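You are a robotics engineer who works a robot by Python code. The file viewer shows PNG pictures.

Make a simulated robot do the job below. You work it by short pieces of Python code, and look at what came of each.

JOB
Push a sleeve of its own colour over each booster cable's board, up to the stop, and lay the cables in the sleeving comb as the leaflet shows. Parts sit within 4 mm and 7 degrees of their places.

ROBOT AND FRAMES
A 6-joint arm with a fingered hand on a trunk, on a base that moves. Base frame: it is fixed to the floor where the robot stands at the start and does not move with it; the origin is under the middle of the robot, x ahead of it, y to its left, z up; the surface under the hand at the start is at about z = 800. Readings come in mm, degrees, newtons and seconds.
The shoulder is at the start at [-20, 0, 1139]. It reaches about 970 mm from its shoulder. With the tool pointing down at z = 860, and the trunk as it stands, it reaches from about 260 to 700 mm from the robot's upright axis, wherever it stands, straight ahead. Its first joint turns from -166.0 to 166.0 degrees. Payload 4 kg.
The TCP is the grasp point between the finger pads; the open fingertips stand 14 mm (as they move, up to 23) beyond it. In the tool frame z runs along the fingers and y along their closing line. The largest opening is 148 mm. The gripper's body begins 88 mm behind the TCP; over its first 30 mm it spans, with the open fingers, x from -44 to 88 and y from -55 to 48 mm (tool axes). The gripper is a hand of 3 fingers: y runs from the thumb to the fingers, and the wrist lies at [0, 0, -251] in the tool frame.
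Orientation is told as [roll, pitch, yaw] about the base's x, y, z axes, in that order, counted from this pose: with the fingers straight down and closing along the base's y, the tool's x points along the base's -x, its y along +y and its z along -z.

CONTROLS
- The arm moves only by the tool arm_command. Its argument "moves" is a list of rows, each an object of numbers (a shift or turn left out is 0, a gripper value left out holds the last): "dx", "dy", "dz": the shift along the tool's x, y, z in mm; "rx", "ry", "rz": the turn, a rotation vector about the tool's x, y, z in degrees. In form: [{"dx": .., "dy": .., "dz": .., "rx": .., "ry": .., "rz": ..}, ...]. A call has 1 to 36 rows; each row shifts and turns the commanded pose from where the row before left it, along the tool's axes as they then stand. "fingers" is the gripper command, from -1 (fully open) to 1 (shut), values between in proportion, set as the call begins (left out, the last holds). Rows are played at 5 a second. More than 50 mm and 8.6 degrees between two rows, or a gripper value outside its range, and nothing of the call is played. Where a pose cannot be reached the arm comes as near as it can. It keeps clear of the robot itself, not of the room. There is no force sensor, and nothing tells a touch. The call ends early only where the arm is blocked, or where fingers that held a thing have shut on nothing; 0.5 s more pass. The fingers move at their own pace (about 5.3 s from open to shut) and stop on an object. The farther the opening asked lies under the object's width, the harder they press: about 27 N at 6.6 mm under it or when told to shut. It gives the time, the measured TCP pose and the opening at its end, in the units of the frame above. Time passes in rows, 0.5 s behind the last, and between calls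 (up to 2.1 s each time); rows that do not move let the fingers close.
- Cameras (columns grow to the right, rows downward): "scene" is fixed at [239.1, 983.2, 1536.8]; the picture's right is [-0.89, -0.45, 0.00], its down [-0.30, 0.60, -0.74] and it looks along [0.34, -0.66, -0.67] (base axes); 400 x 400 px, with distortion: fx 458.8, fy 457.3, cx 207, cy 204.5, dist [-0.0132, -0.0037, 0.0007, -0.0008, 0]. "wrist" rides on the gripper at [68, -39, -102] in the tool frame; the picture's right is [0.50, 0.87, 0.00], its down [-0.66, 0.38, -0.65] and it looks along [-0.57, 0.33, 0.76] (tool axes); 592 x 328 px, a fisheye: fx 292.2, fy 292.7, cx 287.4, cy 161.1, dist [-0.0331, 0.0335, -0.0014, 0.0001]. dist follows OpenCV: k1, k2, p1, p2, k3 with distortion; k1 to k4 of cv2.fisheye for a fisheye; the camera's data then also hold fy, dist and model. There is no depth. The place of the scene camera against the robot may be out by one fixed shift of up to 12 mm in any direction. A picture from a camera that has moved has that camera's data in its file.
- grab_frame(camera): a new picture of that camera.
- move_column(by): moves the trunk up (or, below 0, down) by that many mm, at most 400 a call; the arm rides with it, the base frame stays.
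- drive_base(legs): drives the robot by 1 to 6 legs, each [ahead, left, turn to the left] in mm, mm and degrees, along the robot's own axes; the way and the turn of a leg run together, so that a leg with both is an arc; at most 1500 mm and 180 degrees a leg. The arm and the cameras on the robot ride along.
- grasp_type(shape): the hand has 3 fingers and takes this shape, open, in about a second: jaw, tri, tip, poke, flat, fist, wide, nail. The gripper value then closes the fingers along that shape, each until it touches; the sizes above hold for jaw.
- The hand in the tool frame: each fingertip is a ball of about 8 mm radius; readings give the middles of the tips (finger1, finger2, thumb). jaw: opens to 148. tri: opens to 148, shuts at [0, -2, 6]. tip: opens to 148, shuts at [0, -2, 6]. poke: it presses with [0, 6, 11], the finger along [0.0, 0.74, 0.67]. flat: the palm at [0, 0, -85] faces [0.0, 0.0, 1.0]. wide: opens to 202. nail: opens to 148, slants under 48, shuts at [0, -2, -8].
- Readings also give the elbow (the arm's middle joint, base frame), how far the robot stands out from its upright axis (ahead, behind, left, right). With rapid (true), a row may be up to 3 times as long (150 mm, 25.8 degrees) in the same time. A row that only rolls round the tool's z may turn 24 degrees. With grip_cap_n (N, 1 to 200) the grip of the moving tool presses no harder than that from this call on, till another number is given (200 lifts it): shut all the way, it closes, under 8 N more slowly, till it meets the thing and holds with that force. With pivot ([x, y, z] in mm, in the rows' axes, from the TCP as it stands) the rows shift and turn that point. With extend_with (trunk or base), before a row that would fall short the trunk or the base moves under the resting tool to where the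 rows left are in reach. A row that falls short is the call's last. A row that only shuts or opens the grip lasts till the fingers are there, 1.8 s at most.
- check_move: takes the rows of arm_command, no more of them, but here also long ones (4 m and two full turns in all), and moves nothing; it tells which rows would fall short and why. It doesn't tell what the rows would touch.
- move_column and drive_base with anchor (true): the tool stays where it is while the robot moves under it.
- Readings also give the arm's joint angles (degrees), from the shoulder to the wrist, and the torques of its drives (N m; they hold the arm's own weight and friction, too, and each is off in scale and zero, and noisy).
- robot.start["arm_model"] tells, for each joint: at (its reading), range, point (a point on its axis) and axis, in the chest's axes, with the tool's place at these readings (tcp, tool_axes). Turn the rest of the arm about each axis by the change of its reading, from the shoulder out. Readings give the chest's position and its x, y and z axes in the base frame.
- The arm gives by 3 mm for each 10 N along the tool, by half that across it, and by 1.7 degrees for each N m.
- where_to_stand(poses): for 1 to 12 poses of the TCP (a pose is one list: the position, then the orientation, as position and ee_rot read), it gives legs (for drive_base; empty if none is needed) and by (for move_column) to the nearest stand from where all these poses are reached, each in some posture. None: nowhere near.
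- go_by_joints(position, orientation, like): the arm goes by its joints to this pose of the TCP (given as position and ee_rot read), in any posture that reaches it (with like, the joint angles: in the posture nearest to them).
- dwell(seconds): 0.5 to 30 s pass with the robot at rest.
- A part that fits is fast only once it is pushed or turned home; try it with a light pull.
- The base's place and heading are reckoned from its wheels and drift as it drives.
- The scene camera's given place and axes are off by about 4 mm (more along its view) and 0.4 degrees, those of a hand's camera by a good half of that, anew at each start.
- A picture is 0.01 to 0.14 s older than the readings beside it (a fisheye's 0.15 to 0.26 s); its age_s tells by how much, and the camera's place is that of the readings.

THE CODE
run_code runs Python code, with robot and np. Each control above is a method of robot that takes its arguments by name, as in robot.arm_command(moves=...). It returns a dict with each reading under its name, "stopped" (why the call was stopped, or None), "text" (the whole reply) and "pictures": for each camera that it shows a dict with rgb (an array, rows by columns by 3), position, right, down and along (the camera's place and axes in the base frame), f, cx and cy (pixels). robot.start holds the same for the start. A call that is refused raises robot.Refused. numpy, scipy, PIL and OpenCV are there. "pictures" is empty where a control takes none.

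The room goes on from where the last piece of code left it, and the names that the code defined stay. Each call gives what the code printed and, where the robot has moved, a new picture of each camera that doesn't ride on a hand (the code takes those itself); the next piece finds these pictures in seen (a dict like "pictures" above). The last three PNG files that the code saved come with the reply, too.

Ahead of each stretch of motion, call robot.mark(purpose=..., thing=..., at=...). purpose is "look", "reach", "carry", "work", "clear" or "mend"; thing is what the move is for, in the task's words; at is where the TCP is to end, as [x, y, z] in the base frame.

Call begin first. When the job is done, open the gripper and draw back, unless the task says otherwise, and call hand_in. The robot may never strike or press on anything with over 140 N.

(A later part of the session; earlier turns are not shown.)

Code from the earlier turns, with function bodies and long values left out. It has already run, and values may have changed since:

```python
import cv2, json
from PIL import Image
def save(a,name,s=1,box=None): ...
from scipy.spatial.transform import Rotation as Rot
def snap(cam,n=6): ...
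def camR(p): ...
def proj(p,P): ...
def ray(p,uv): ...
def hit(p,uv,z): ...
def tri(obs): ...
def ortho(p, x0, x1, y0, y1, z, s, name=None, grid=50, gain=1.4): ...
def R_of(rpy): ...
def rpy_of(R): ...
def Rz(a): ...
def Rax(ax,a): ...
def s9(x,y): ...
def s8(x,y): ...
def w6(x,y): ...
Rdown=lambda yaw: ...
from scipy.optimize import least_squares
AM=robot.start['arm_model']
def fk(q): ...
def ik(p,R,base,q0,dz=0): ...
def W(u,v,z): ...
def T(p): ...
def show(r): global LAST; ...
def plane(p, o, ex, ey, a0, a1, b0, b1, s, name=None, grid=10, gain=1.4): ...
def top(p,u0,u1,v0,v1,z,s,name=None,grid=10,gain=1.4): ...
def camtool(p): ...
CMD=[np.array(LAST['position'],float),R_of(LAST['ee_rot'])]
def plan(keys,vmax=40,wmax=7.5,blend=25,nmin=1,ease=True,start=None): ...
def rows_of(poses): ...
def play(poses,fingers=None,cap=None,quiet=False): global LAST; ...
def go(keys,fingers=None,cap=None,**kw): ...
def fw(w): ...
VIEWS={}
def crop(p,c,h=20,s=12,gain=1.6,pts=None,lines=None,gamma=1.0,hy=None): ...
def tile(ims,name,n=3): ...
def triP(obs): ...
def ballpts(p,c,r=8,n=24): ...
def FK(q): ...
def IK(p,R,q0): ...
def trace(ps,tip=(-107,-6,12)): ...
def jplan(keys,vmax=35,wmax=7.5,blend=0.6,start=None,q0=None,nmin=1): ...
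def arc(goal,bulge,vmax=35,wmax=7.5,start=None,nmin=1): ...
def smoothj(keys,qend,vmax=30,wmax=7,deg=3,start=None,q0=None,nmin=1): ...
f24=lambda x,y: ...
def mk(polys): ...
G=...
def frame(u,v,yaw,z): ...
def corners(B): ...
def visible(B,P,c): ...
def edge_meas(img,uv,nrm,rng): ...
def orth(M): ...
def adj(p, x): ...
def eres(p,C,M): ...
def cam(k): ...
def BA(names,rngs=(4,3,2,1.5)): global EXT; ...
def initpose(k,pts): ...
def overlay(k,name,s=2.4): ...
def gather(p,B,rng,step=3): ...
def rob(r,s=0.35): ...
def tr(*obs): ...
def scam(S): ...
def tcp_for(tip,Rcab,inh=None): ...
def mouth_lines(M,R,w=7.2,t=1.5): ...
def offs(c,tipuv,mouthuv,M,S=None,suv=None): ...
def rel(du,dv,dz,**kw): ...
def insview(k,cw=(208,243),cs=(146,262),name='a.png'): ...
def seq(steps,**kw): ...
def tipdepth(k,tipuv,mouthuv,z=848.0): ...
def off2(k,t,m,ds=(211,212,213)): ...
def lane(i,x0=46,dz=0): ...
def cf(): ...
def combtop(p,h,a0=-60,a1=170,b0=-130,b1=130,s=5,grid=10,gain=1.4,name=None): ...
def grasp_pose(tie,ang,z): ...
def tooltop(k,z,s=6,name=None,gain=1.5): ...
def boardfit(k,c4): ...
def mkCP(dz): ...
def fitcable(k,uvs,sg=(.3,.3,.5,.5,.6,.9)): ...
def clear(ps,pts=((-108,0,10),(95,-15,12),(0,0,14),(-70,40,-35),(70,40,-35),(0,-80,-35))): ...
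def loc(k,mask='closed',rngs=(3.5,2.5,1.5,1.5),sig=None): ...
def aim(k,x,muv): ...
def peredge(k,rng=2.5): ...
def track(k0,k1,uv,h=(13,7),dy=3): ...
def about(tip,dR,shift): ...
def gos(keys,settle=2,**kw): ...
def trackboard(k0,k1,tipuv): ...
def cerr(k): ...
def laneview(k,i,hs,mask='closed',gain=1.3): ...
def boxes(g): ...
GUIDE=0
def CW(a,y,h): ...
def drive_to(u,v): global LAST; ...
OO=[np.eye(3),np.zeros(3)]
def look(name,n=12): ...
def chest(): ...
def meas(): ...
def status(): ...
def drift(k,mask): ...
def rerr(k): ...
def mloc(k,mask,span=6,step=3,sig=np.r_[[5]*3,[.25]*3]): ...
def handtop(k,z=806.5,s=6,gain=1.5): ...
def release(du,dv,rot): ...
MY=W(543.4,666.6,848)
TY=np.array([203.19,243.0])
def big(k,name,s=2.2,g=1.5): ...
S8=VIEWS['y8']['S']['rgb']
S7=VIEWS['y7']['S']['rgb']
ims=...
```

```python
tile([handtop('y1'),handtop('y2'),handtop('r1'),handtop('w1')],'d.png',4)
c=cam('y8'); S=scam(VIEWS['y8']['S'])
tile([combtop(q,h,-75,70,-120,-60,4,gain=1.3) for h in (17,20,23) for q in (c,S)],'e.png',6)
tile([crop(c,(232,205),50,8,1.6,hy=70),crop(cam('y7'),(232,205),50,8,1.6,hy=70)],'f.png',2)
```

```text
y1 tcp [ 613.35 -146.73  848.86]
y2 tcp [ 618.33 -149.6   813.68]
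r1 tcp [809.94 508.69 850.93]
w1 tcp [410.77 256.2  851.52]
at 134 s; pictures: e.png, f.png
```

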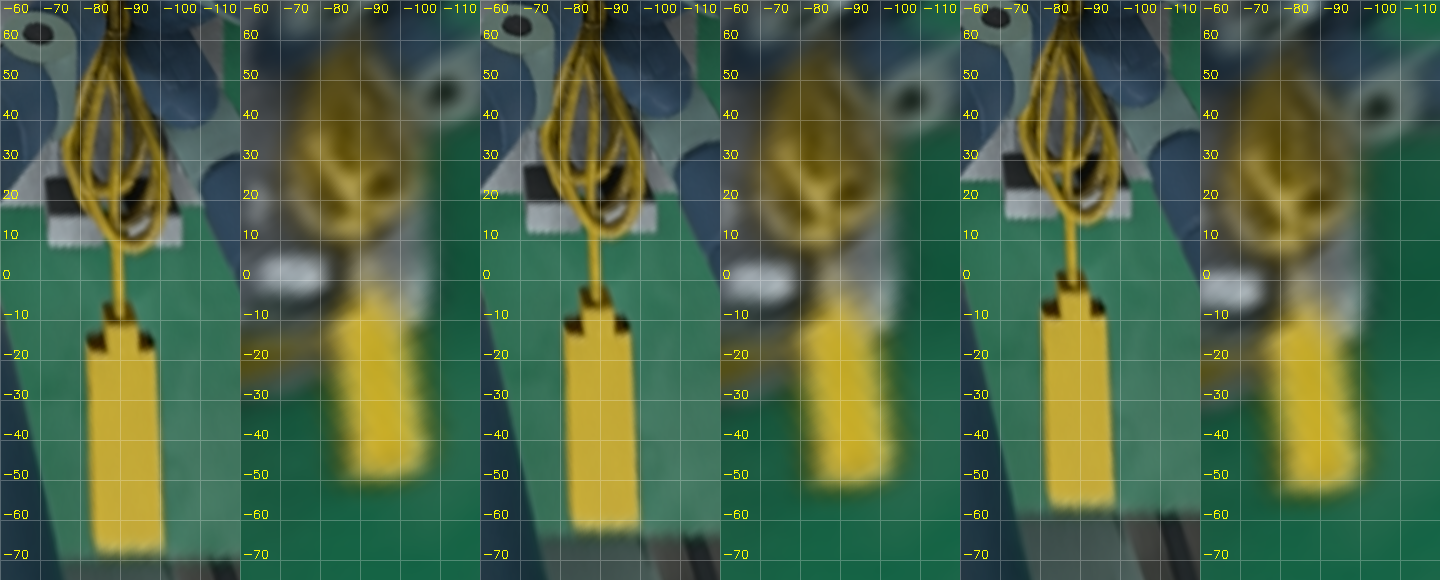

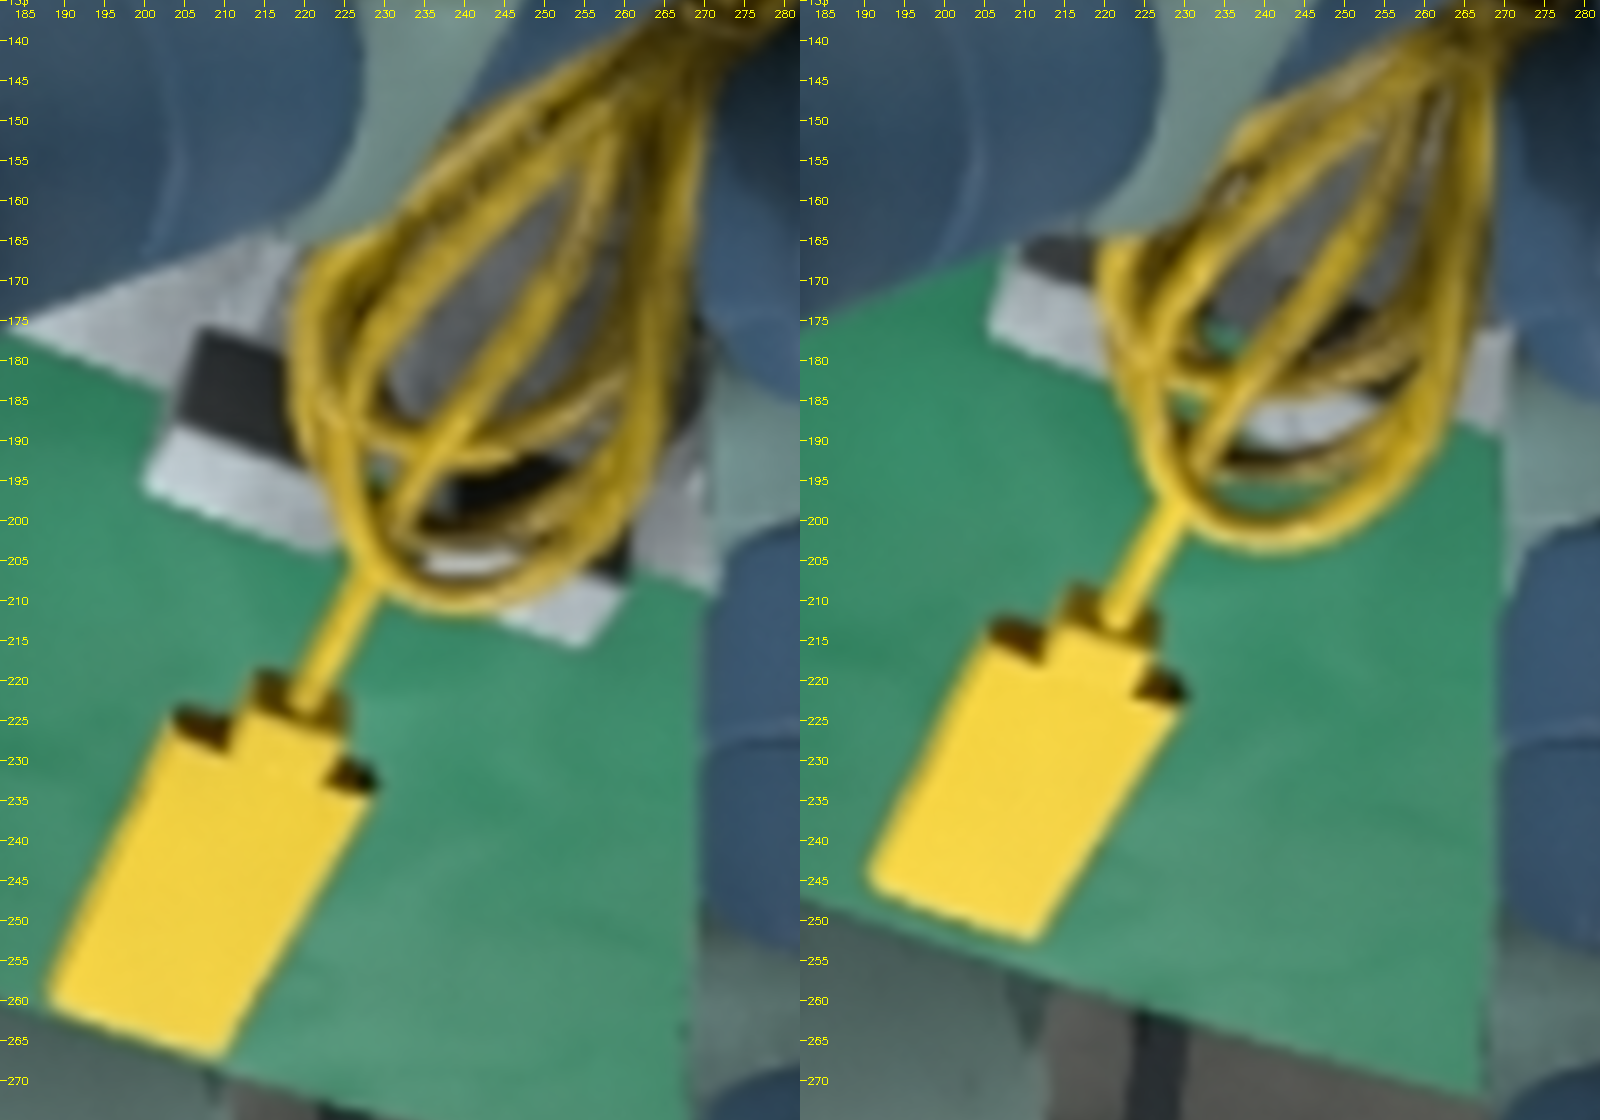

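```python
for k in ['b17','b18','w12','w13','w14','w15','w16','w17','r7','r8','r9','y7','y8']:
    v=VIEWS[k]; print(k,T(v['cmd'][0]).round(1),'cerr',cerr(k).round(2),'w',v['rd']['gripper_width'],'rd',T(OO[0]@np.array(v['rd']['position'])+OO[1]-v['cmd'][0]).round(1) if k[0]=='y' else '')
ims=[combtop(cam(k),5,85,160,y-18,y+22,8,grid=5,gain=1.3) for k,y in (('b18',90),('w17',30),('r8',-30),('r9',-30),('y8',-90))]
tile(ims,'g.png',5)
```

```text
b17 [573.2 440.8 849.8] cerr [0.29 0.83 1.07] w 23.8 rd 
b18 [573.2 440.8 889.8] cerr [-0.    0.48 -0.34] w 51.7 rd 
w12 [572.1 379.9 871.7] cerr [1.07 2.07 2.97] w 10.5 rd 
w13 [572.7 380.2 848.3] cerr [1.12 1.37 3.69] w 10.7 rd 
w14 [570.2 379.9 848.3] cerr [0.24 0.83 1.61] w 10.7 rd 
w15 [571.4 380.4 893.1] cerr [-1.03  0.83 -2.63] w 52.6 rd 
w16 [453.3 381.7 847.9] cerr [0.87 0.1  1.6 ] w 52.5 rd 
w17 [453.3 375.2 846.4] cerr [0.61 0.36 0.06] w 52.5 rd 
r7 [569.8 320.1 865.4] cerr [ 1.44  1.11 -0.1 ] w 9.8 rd 
r8 [569.8 319.2 848.8] cerr [-0.41  1.38  1.41] w 10.3 rd 
r9 [570.6 319.  901.7] cerr [ 2.09  1.3  -2.55] w 52.1 rd 
y7 [570.4 258.7 868.3] cerr [-1.23  0.42 -1.1 ] w 11.4 rd [-1. -1. -2.]
y8 [570.7 258.4 849.8] cerr [0.53 1.01 3.55] w 12.1 rd [-0.2  0.9  3. ]
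at 134 s; pictures: g.png
```

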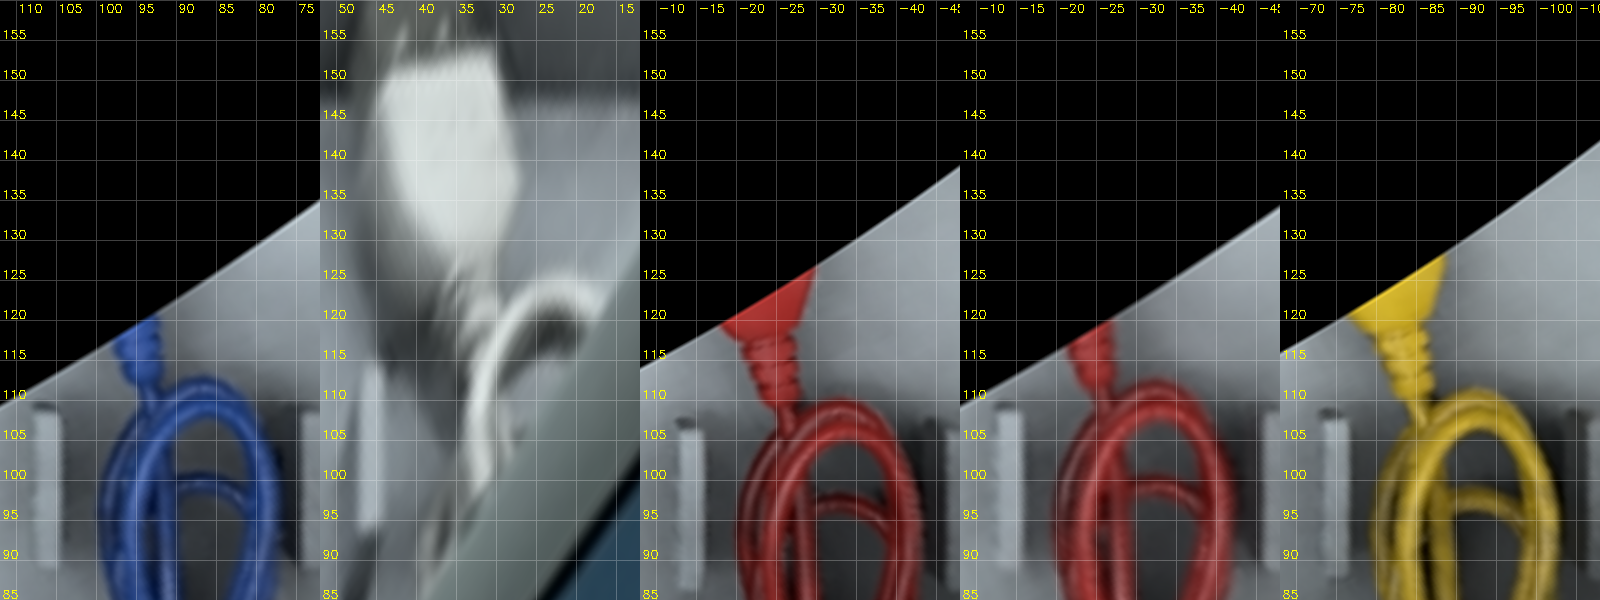

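```python
robot.mark(purpose='mend',thing='yellow booster cable',at=[float(x) for x in CMD[0]+W(2.6,0,1)])
r=seq([(0.3,0,2.0),(1.1,0,0.5),(1.2,0,0),(0,0,-0.5),(0,0,-1.0),(0,0,0),(0,0,0)])
c,S=laneview('y8b',3,(6.5,17))
```

```text
t 135.8 pos(uv) [574.  257.7 852. ] err [ 0.7 -0.7  1.2] roterr [ 0.3   0.4  -0.08] w 12.4
  tips [[5.4, 3.1, 4.6], [-5.5, 3.7, 4.5], [-0.6, -17.5, 4.0]] q [5.5, 34.9, 0.0, 111.5, 1.3, 26.3, 84.2] tau [-0.21, -14.19, 0.61, -3.05, 0.11, -0.26, -0.04] chest [124.2, 295.6, 1142.5]
loc y8b [-0.79 -1.41 -0.    0.02 -0.01 -0.  ] 60 0.06 cam in cmd [  68.09  -39.91 -103.69]
[-0.18  1.23  1.98]
at 136 s; pictures: scene, b.png
```

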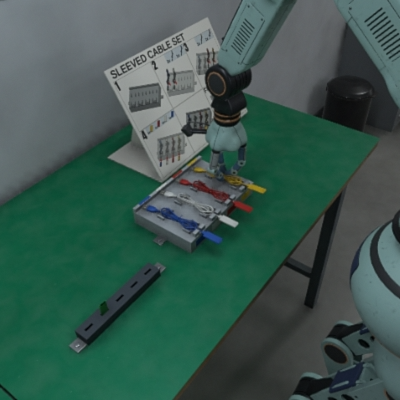

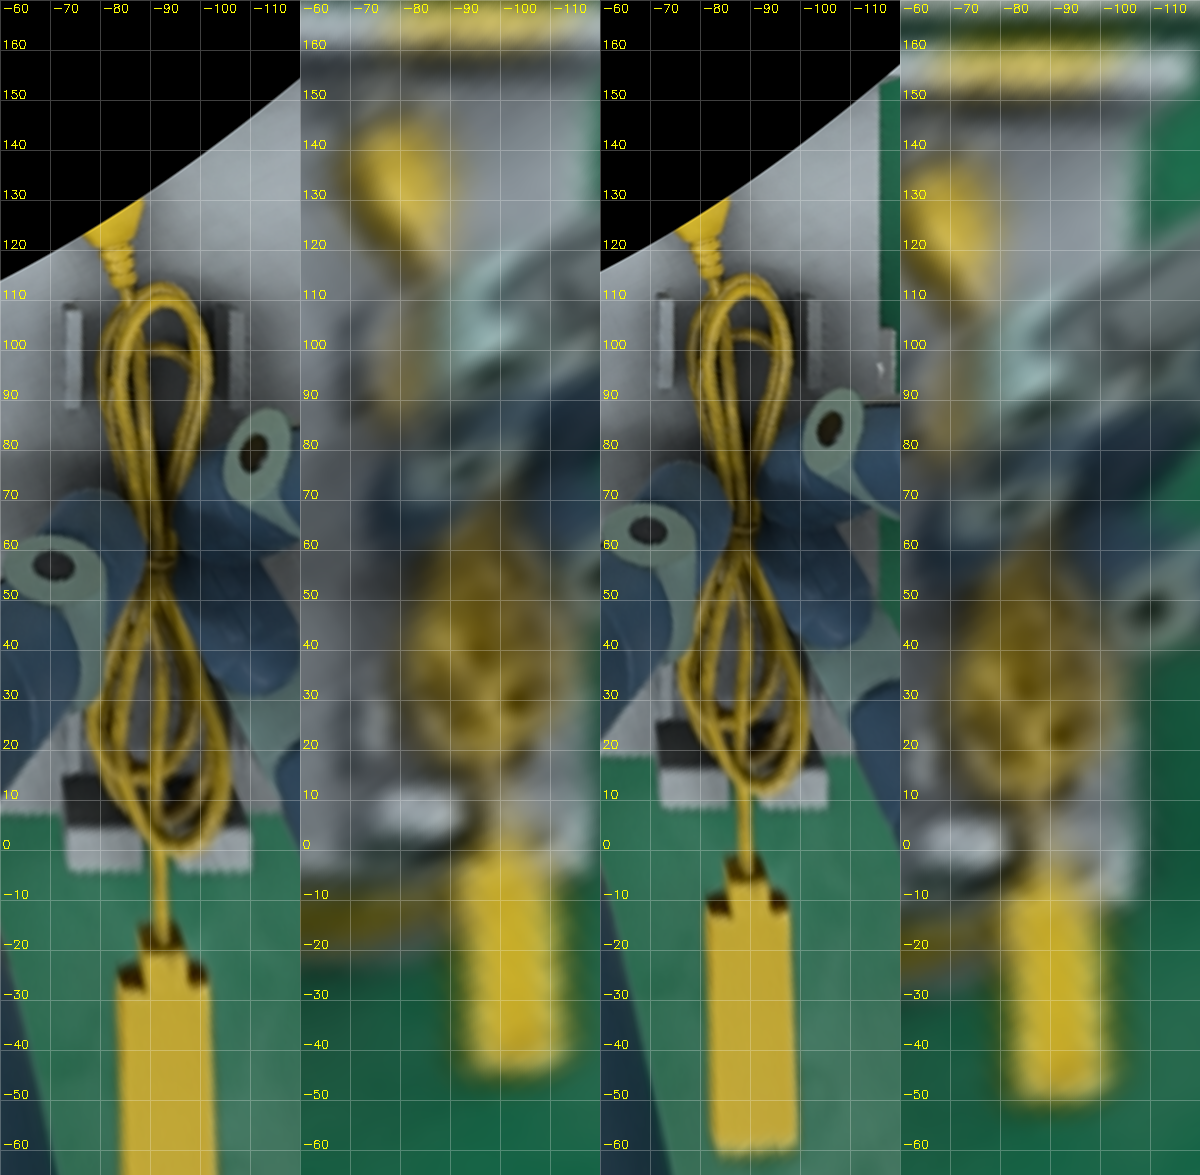

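```python
for k in ['r7','r8','y7','y8','y8b']: print(k,VIEWS[k]['rd']['joint torques'],VIEWS[k]['rd']['fingertips'])
c=cam('y8b'); S=scam(VIEWS['y8b']['S'])
tile([crop(c,(240,185),45,9,1.8,hy=50),crop(cam('r8'),(240,185),45,9,1.8,hy=50)],'f.png',2)
tile([combtop(c,h,-20,70,-112,-68,8,grid=5,gain=1.5) for h in (7,10,14)]+[combtop(cam('r8'),5.5,-20,70,-52,-8,8,grid=5,gain=1.5)],'e.png',4)
```

```text
r7 [0.28, -18.43, 0.27, -5.17, 0.01, -0.15, -0.02] [[3.8, 4.2, 5.3], [-5.1, 5.2, 5.0], [0.6, -15.7, 4.8]]
r8 [0.29, -18.41, 0.4, -4.13, 0.1, -0.06, 0.0] [[3.8, 4.2, 5.3], [-5.1, 5.2, 5.0], [0.6, -15.7, 4.8]]
y7 [-0.36, -18.39, 0.2, -4.34, -0.14, -0.2, 0.05] [[4.9, 2.0, 6.0], [-5.6, 2.4, 5.0], [0.2, -18.5, 5.1]]
y8 [-0.15, -11.83, 0.46, -3.1, 0.07, -0.45, -0.02] [[5.4, 3.1, 4.6], [-5.6, 2.4, 5.0], [0.2, -18.5, 5.1]]
y8b [-0.21, -14.19, 0.61, -3.05, 0.11, -0.26, -0.04] [[5.4, 3.1, 4.6], [-5.5, 3.7, 4.5], [-0.6, -17.5, 4.0]]
at 136 s; pictures: f.png, e.png
```

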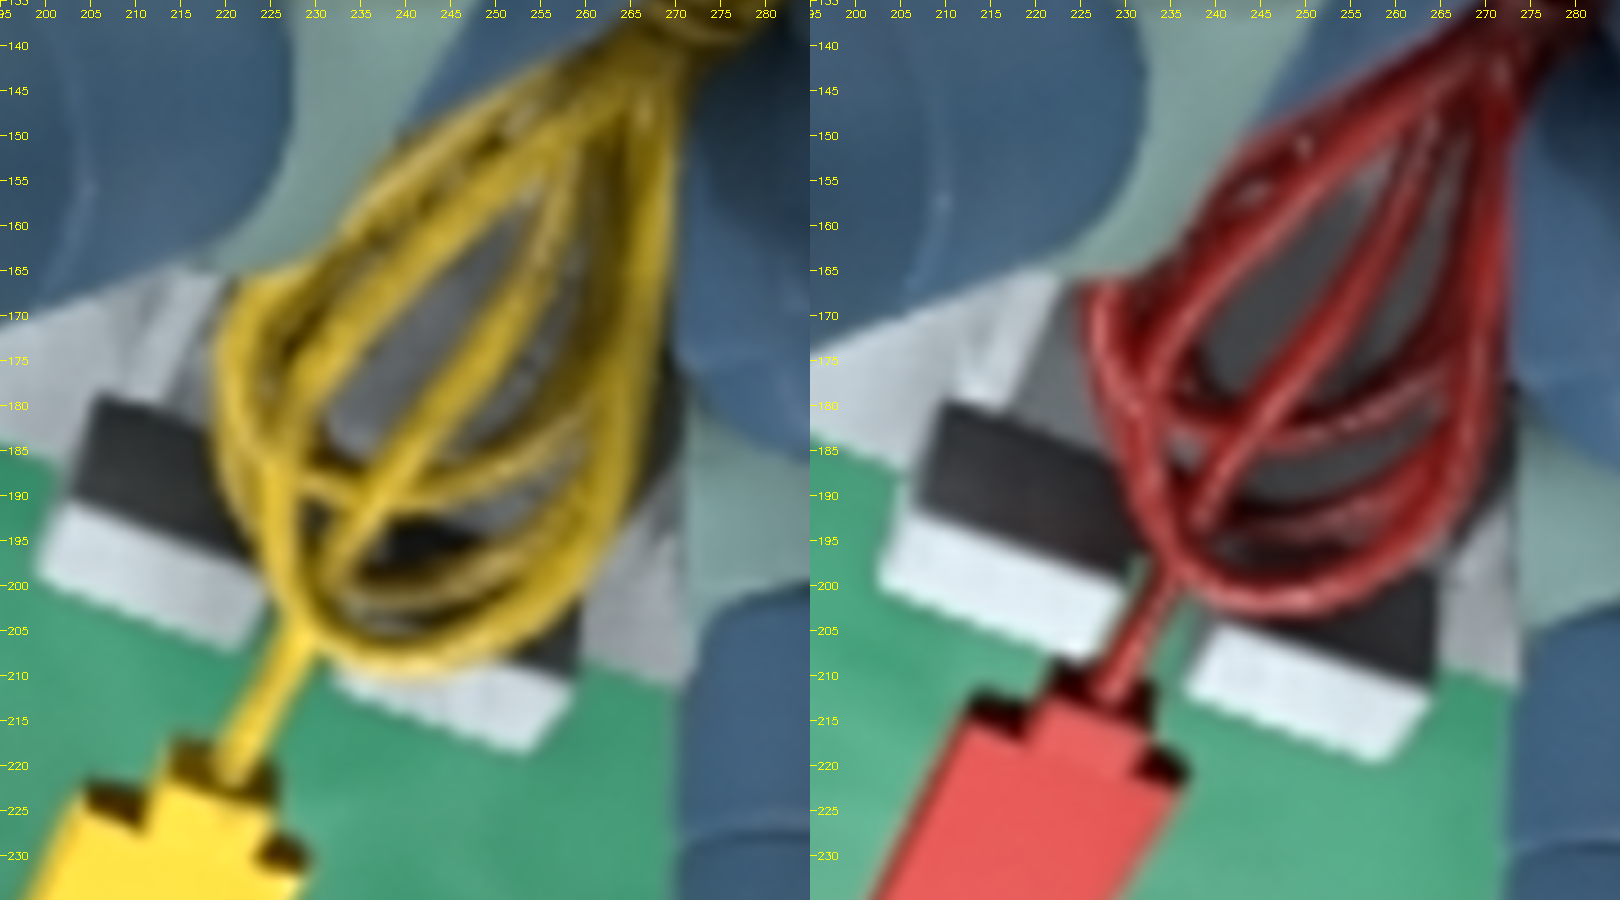

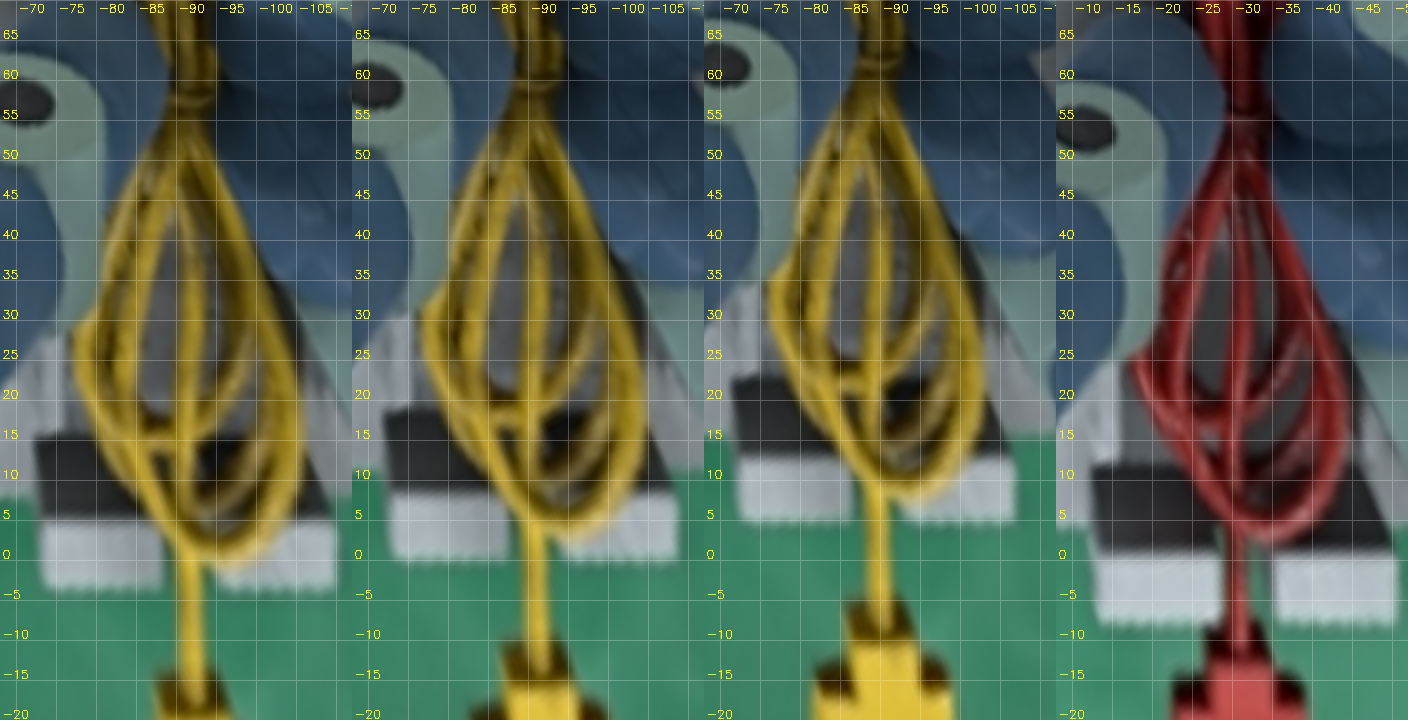

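```python
print({k:v for k,v in VIEWS['y8b']['rd'].items() if k!='text'})
rd=VIEWS['y8b']['rd']; tcp=np.array(rd['position']); ch=np.array(rd['chest position']); el=np.array([v for k,v in rd.items() if 'elbow' in k][0])
print(T(tcp),T(ch),T(el))
print(AM)
```

```text
{'stopped': None, 't': 135.8, 'position': [608.2, 166.9, 852.0], 'ee_rot': [0.0, 0.6, 169.6], 'gripper_width': 12.4, 'shape': 'jaw', 'fingertips': [[5.4, 3.1, 4.6], [-5.5, 3.7, 4.5], [-0.6, -17.5, 4.0]], 'joint angles': [5.5, 34.9, 0.0, 111.5, 1.3, 26.3, 84.2], 'joint torques': [-0.21, -14.19, 0.61, -3.05, 0.11, -0.26, -0.04], 'elbow': [422.1, 220.7, 1395.4], "joints allow a turn about the tool's z of": [80.0, -250.0], 'trunk travel left (down, up)': [-287.0, 30.0], 'robot x, y, heading': [176.2, 287.9, -9.6], 'stands out': [541.0, 268.0, 330.0, 260.0], 'chest position': [124.2, 295.6, 1142.5], 'chest axes': [[0.9791, -0.1664, -0.1171], [0.1676, 0.9859, 0.0], [0.1155, -0.0197, 0.9931]]}
[575.06 258.99 852.  ] [  76.97  311.26 1142.5 ] [ 382.87  283.35 1395.4 ]
{'at': [-16.21, -2.65, 0.0, 122.14, -2.33, 54.03, -72.53], 'range': [[-164.0, 164.0], [-84.0, 118.0], [0.0, 0.0], [2.0, 147.0], [-164.0, 164.0], [-115.0, 115.0], [-172.0, 172.0]], 'point': [[30.0, 0.0, -167.5], [30.0, 0.0, 0.0], [25.0, -1.4, 112.2], [49.8, 5.8, 375.8], [160.2, 37.9, 354.4], [356.7, 95.0, 238.7], [364.9, 95.0, 169.2]], 'axis': [[0.0, 0.0, -1.0], [-0.2792, 0.9602, 0.0], [0.0, 0.0, 0.0], [-0.2792, 0.9602, 0.0], [0.8358, 0.243, -0.4923], [-0.2982, 0.9538, -0.0354], [0.1179, 0.0, -0.993]], 'slides': [False, False, False, False, False, False, False], 'tcp': [386.2, 95.0, -10.2], 'tool_axes': [[-0.993, 0.0, -0.1179], [0.0, 1.0, 0.0], [0.1179, 0.0, -0.993]]}
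at 136 s; pictures: none, as the robot has not moved
```

```python
for k,n in (('r8','a.png'),('y8b','b.png')):
    c=cam(k); tile([crop(c,(305,50),45,8,1.7,hy=55),crop(c,(225,220),45,8,1.7,hy=55)],n,2)
loc('r8',rngs=(3.5,2.5,1.5,1.5)); overlay('r8','c.png')
```

```text
loc r8 [-0.5  -0.21  0.21  0.01 -0.02  0.01] 104 0.01 cam in cmd [  67.81  -40.06 -103.1 ]
at 136 s; pictures: a.png, b.png, c.png
```

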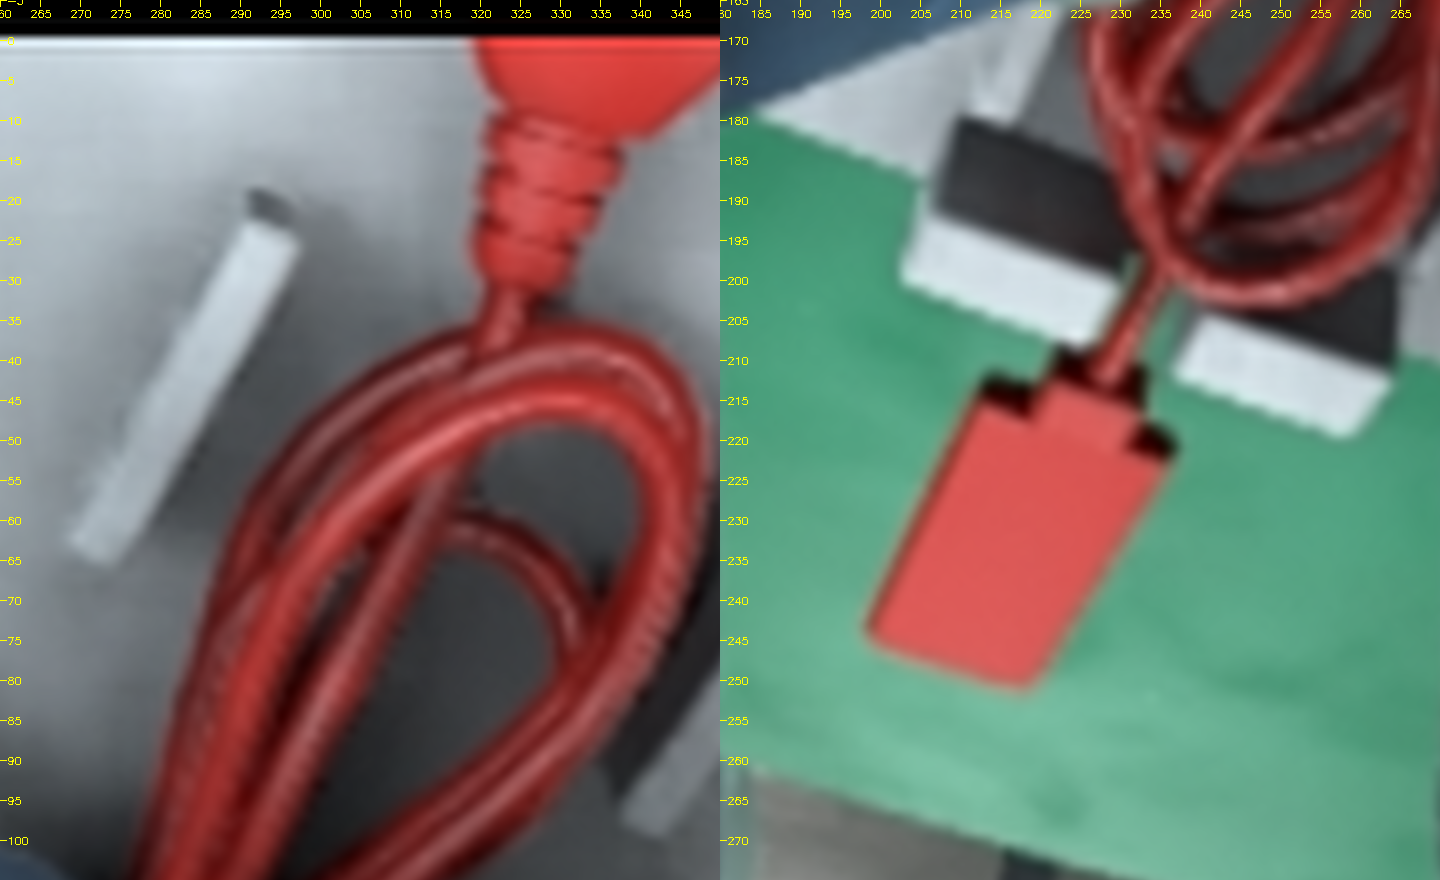

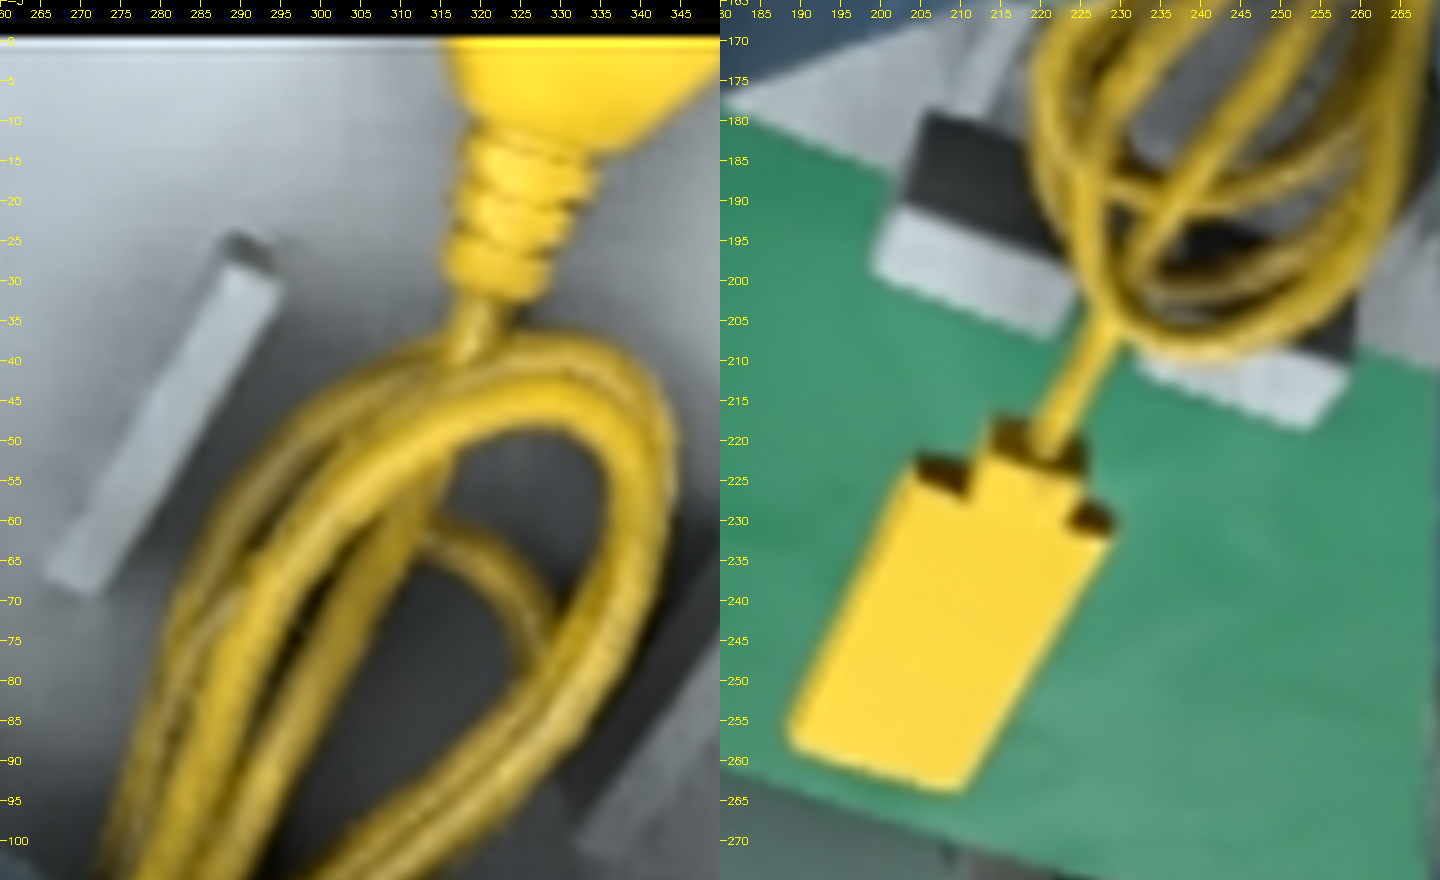

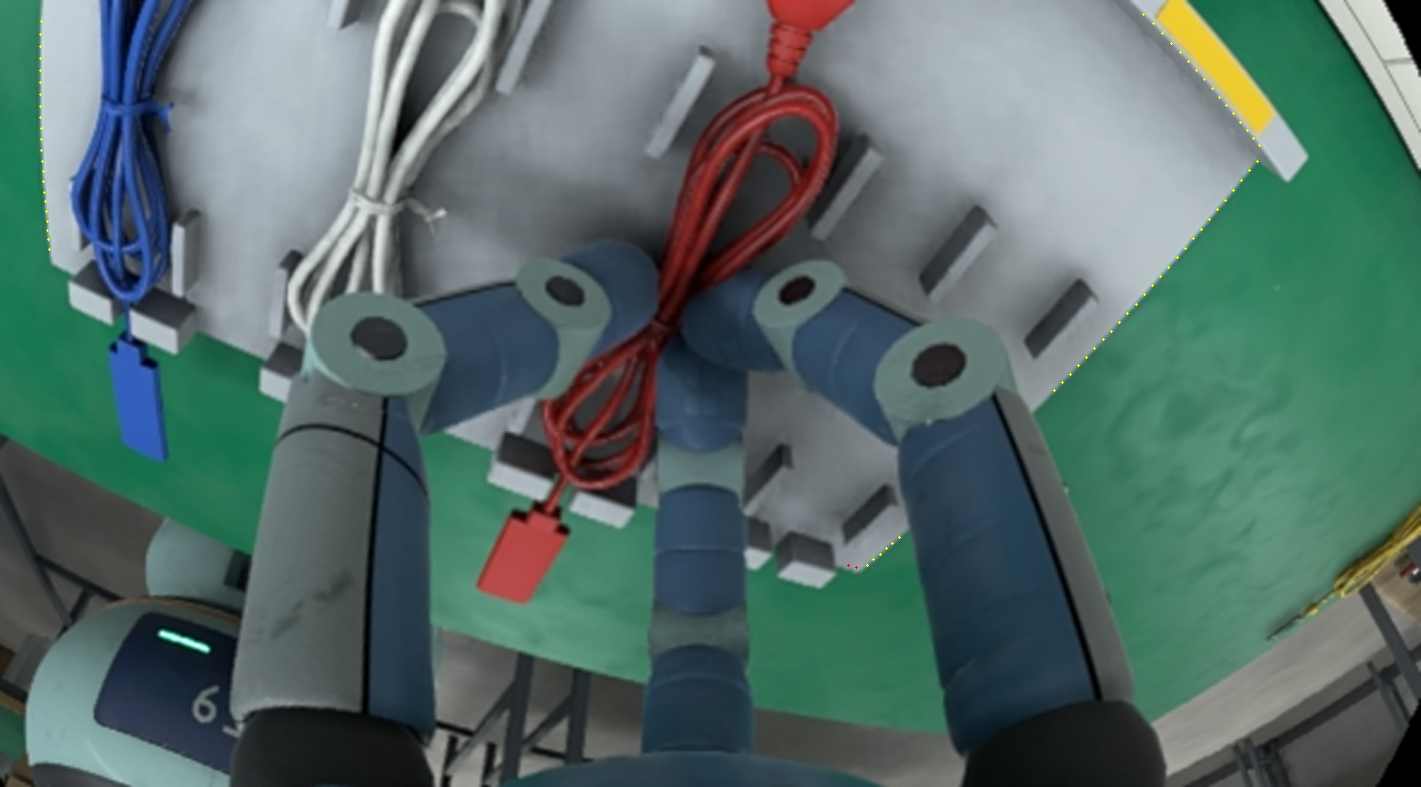

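```python
o,Rc=cf(); o=o+[0,0,G['ch']]
def L2W(P,y): return o+(np.array(P,float)+[0,y,0])@Rc.T
def W2L(P,y): return (np.array(P)-o)@Rc-[0,y,0]
ly=[(288.8,27.5),(295.2,30.2),(265.4,67.2),(271.3,70),(202.3,190.7),(198.7,198.8),(225.8,199.6),(205.7,178.3),(232,211),(258.8,211.2),(253.7,218.8)]
lr=[(291.2,22.3),(297.3,25.0),(268.3,63.3),(274,65.8),(206,191.5),(202.3,199.8),(230,201),(209.8,179.3),(236.7,212.2),(264,212.3),(258.7,220)]
lh=[7]*4+[10,10,10,0,10,10,10]
cy_=cam('y8b'); cr_=cam('r8')
LM=np.array([W2L(hit(cy_,np.array(u,float),o[2]+h),-90) for u,h in zip(ly,lh)]); print(LM.round(1))
s=least_squares(lambda x: np.r_[(proj(adj(cr_,x),L2W(LM,-30))-lr).ravel()/.3,x/[5,5,5,.7,.7,.7]],np.zeros(6)); print(s.x,np.abs(s.fun).max()); cr2=adj(cr_,s.x)
kr=[(198.2,244.8),(218.7,252),(237,222.7),(212.5,214.2),(221.7,211.5),(233,215.7),(228,212),(324.2,31),(329.5,11),(348.7,52),(225.5,170),(269.3,178)]
ky=[(188.5,258),(209.8,264.6),(229.2,232.3),(204.2,224.4),(213.7,221),(225.5,225),(220.3,221.5),(320.8,32.7),(326.3,12.5),(344.5,53),(218.5,177),(264.8,182)]
kh=[7.5]*6+[5.5,5.5,7,6,6,9]
KM=np.array([W2L(hit(cr2,np.array(u,float),o[2]+h),-30) for u,h in zip(kr,kh)]); print(KM.round(1))
def kp(x): return (KM-[60,0,5.5])@Rot.from_rotvec(np.radians(x[3:])).as_matrix().T+[60,0,5.5]+x[:3]
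wg=np.ones((12,2))/.3; wg[9:,1]=0.2
s=least_squares(lambda x:((proj(cy_,L2W(kp(x),-90))-ky)*wg).ravel(),np.zeros(6)); print(s.x,s.fun.round(1),np.sqrt(np.diag(np.linalg.inv(s.jac.T@s.jac)))); print(kp(s.x).round(1))
tile([combtop(cr2,h,-10,120,-112,-68,7,grid=5,gain=1.5) for h in (0,7,10)],'e.png',3)
```

```text
[[108.1  16.9   7. ]
 [108.3  14.1   7. ]
 [ 88.4  17.    7. ]
 [ 88.4  14.3   7. ]
 [  8.2  17.1  10. ]
 [  0.4  17.   10. ]
 [  8.2   2.6  10. ]
 [  8.3  17.2   0. ]
 [  0.4  -4.3  10. ]
 [  8.4 -18.3  10. ]
 [  0.2 -18.7  10. ]]
[ 0.67  1.68 -0.88  1.08  0.14  0.1 ] 1.544358276069256
[[-51.7   6.9   7.5]
 [-52.3  -9.    7.5]
 [-12.   -8.8   7.5]
 [-12.1   7.5   7.5]
 [ -6.5   3.2   7.5]
 [ -6.7  -4.2   7.5]
 [ -7.4  -0.8   5.5]
 [110.9   3.6   5.5]
 [119.3   6.3   7. ]
 [108.3  -9.5   6. ]
 [ 25.1  12.    6. ]
 [ 33.6  -9.9   9. ]]
[ 1.41  0.88  3.55  1.97  5.85 -0.37] [ 0.2 -0.2  0.2  0.1  1.   0.2  0.1 -0.1  0.6  0.2  0.1  0.2 -0.5  0.   0.3 -0.9  1.3  0.5 -1.1  0.   0.7 -0.1 -2.7  0.3] [0.11 0.1  0.35 0.75 0.23 0.08]
[[-49.4   8.3  22.7]
 [-50.2  -7.7  22.2]
 [-10.1  -7.6  18.1]
 [-10.    8.7  18.6]
 [ -4.6   4.4  17.9]
 [ -4.8  -3.1  17.7]
 [ -5.6   0.4  15.9]
 [112.1   4.2   4. ]
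 [120.6   6.8   4.7]
 [109.5  -8.9   4.3]
 [ 26.8  13.   13.5]
 [ 35.4  -9.1  14.9]]
at 136 s; pictures: e.png
```

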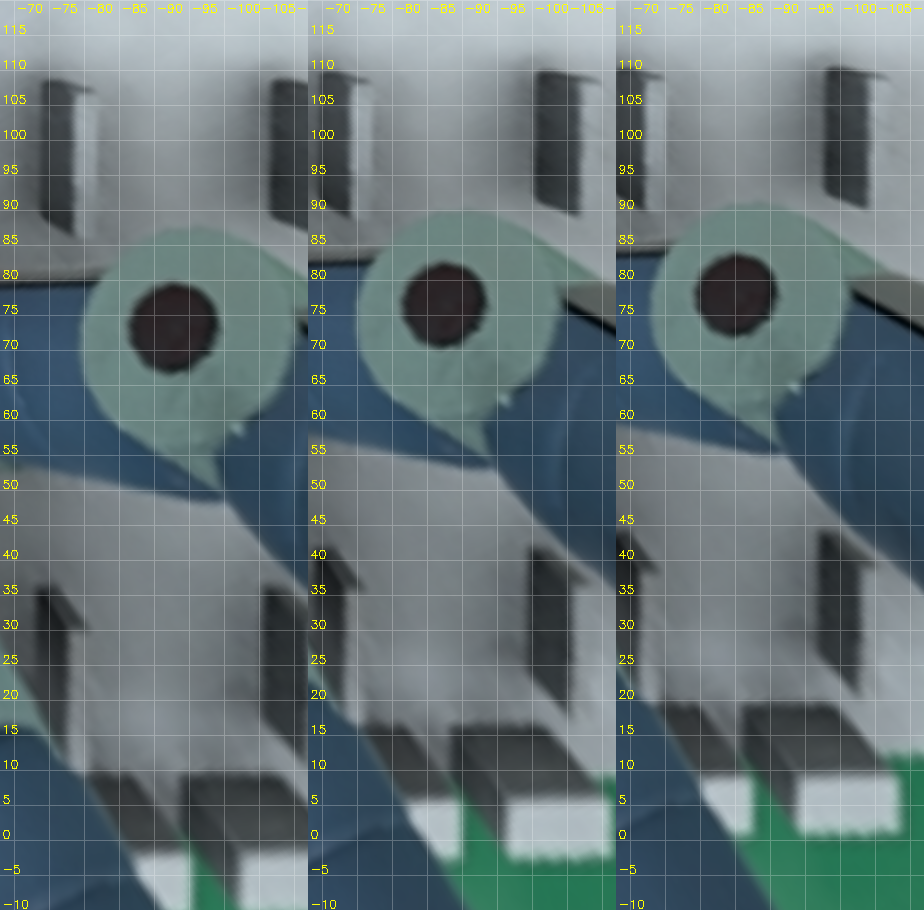

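```python
Vv=W(0,1,0); p0,Ra=CMD[0].copy(),CMD[1].copy()
Rv=lambda d: Rot.from_rotvec(np.radians(d)*Vv).as_matrix()
robot.mark(purpose='mend',thing='yellow booster cable',at=[float(x) for x in p0+W(-1.8,-1.1,-1.5)])
ps=[(p0+W(du,dv,dz),Rv(d)@Ra) for du,dv,dz,d in [(-0.1,-0.6,1.3,-0.2),(-0.4,-1.1,1.5,-0.9),(-0.8,-1.1,0.8,-1.8),(-1.2,-1.1,0,-2.7),(-1.55,-1.1,-0.8,-3.6),(-1.8,-1.1,-1.5,-4.2)]]
r=play(ps+[ps[-1]]*1)
c,S=laneview('y8c',3,(6.5,8.5))
```

```text
t 137.2 pos(uv) [571.2 257.9 848.5] err [-0.3  0.6 -0.8] roterr [ 0.2  -0.   -0.19] w 12.3
  tips [[5.4, 3.1, 4.6], [-5.5, 3.7, 4.5], [-0.6, -17.5, 4.0]] q [5.8, 33.8, 0.0, 115.3, 2.4, 19.8, 82.8] tau [-0.26, -16.88, 0.65, -3.03, -0.1, 0.02, 0.08] chest [124.3, 294.8, 1142.6]
loc y8c [-0.55 -1.47  0.31  0.01  0.   -0.01] 55 0.12 cam in cmd [ 67.35 -39.55 -99.68]
[-0.77  0.87 -2.09]
at 137 s; pictures: scene, b.png
```

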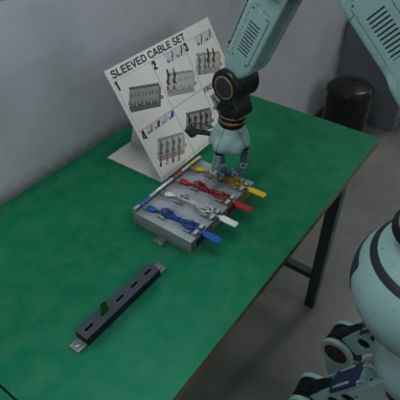

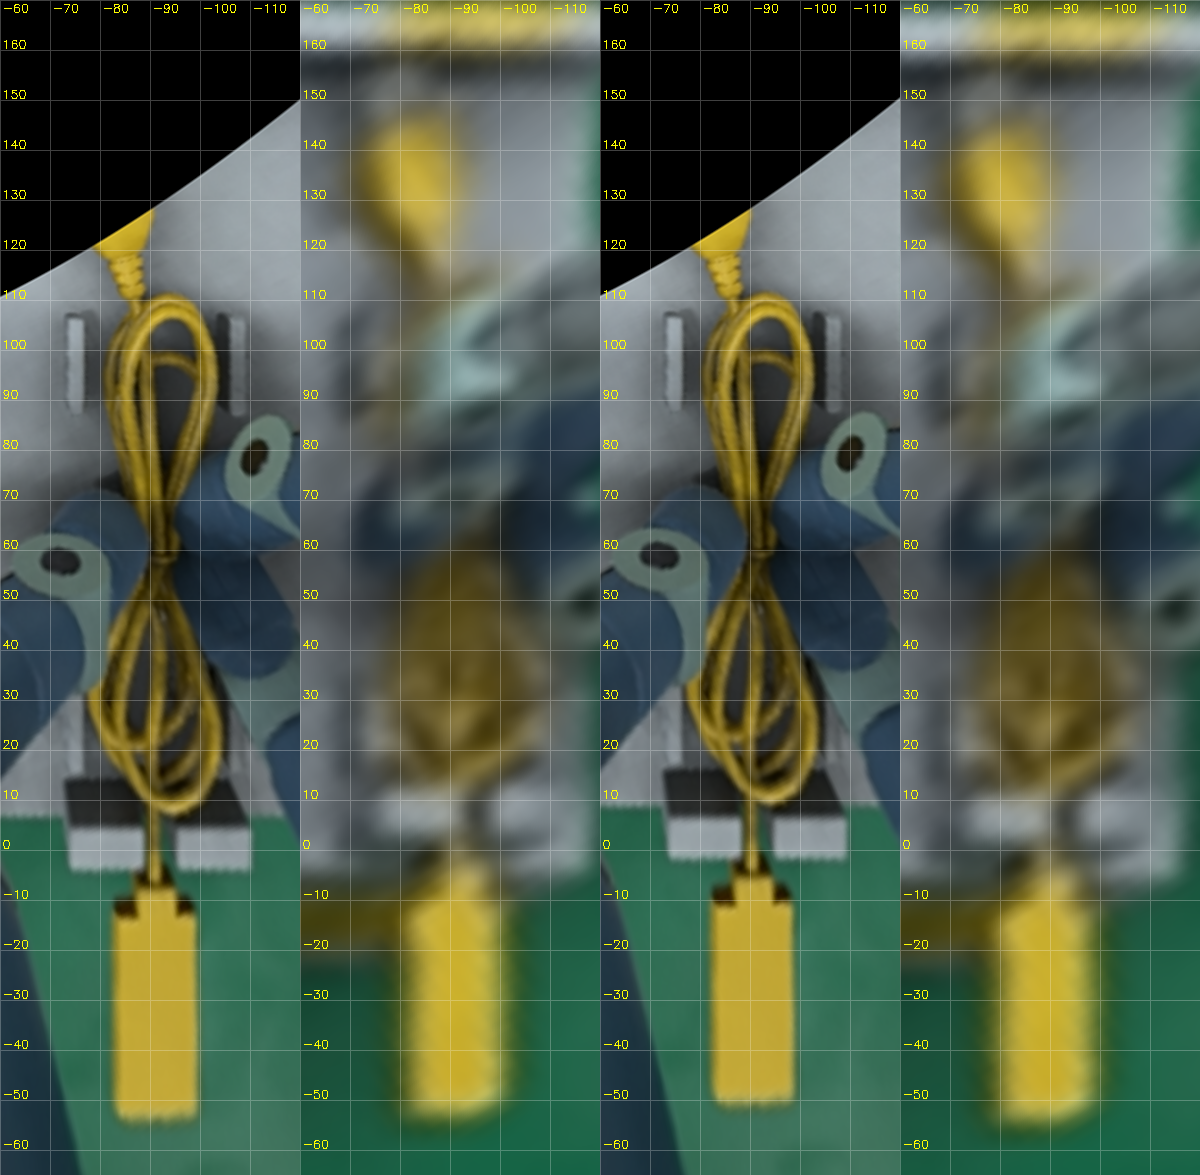

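```python
print(VIEWS['b17']['rd']['fingertips'],VIEWS['r9']['rd']['fingertips'])
p0,Ra=CMD[0].copy(),CMD[1].copy()
robot.mark(purpose='clear',thing='yellow booster cable',at=[float(x) for x in p0+W(0.2,0,54)])
play([(p0+W(0.2,0,2.0)*f,Ra) for f in (0.3,0.6,0.85,1.0)],fingers=fw(27))
seq([(0,0,1),(0,0,2),(0,0,3),(0,0,8),(0,0,16),(0,0,16),(0,0,6)],fingers=fw(52))
c,S=laneview('y9',3,(6.5,),'half')
```

```text
[[16.7, 9.7, 6.3], [-16.7, 10.4, 5.6], [-0.3, -20.8, 5.9]] [[29.5, 16.3, 5.7], [-30.5, 17.5, 6.4], [-0.1, -33.3, 6.1]]
t 139.1 pos(uv) [571.2 257.1 848.7] err [-0.5 -0.2 -2.6] roterr [-0.02 -0.2   0.01] w 26.7
  tips [[10.9, 6.9, 2.0], [-12.8, 7.8, 3.5], [-0.6, -17.5, 4.0]] q [5.9, 33.8, 0.0, 115.3, 2.6, 20.0, 82.5] tau [-0.66, -17.8, 0.66, -4.1, -0.16, -0.27, 0.04] chest [124.3, 294.7, 1142.5]
t 140.9 pos(uv) [570.9 257.5 902.6] err [-0.8  0.2 -0.7] roterr [-0.02 -0.1   0.01] w 51.5
  tips [[29.4, 16.9, 6.1], [-29.7, 16.0, 6.5], [1.1, -34.7, 5.5]] q [5.9, 26.8, 0.0, 115.8, 1.9, 26.4, 83.2] tau [-0.2, -16.37, 0.4, -5.18, -0.01, -0.11, 0.03] chest [124.3, 294.7, 1142.6]
loc y9 [-1.99 -2.65  1.09  0.03 -0.02 -0.01] 103 0.13 cam in cmd [ 67.03 -41.33 -98.82]
[-0.97  2.64 -2.98]
at 141 s; pictures: scene, b.png
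```

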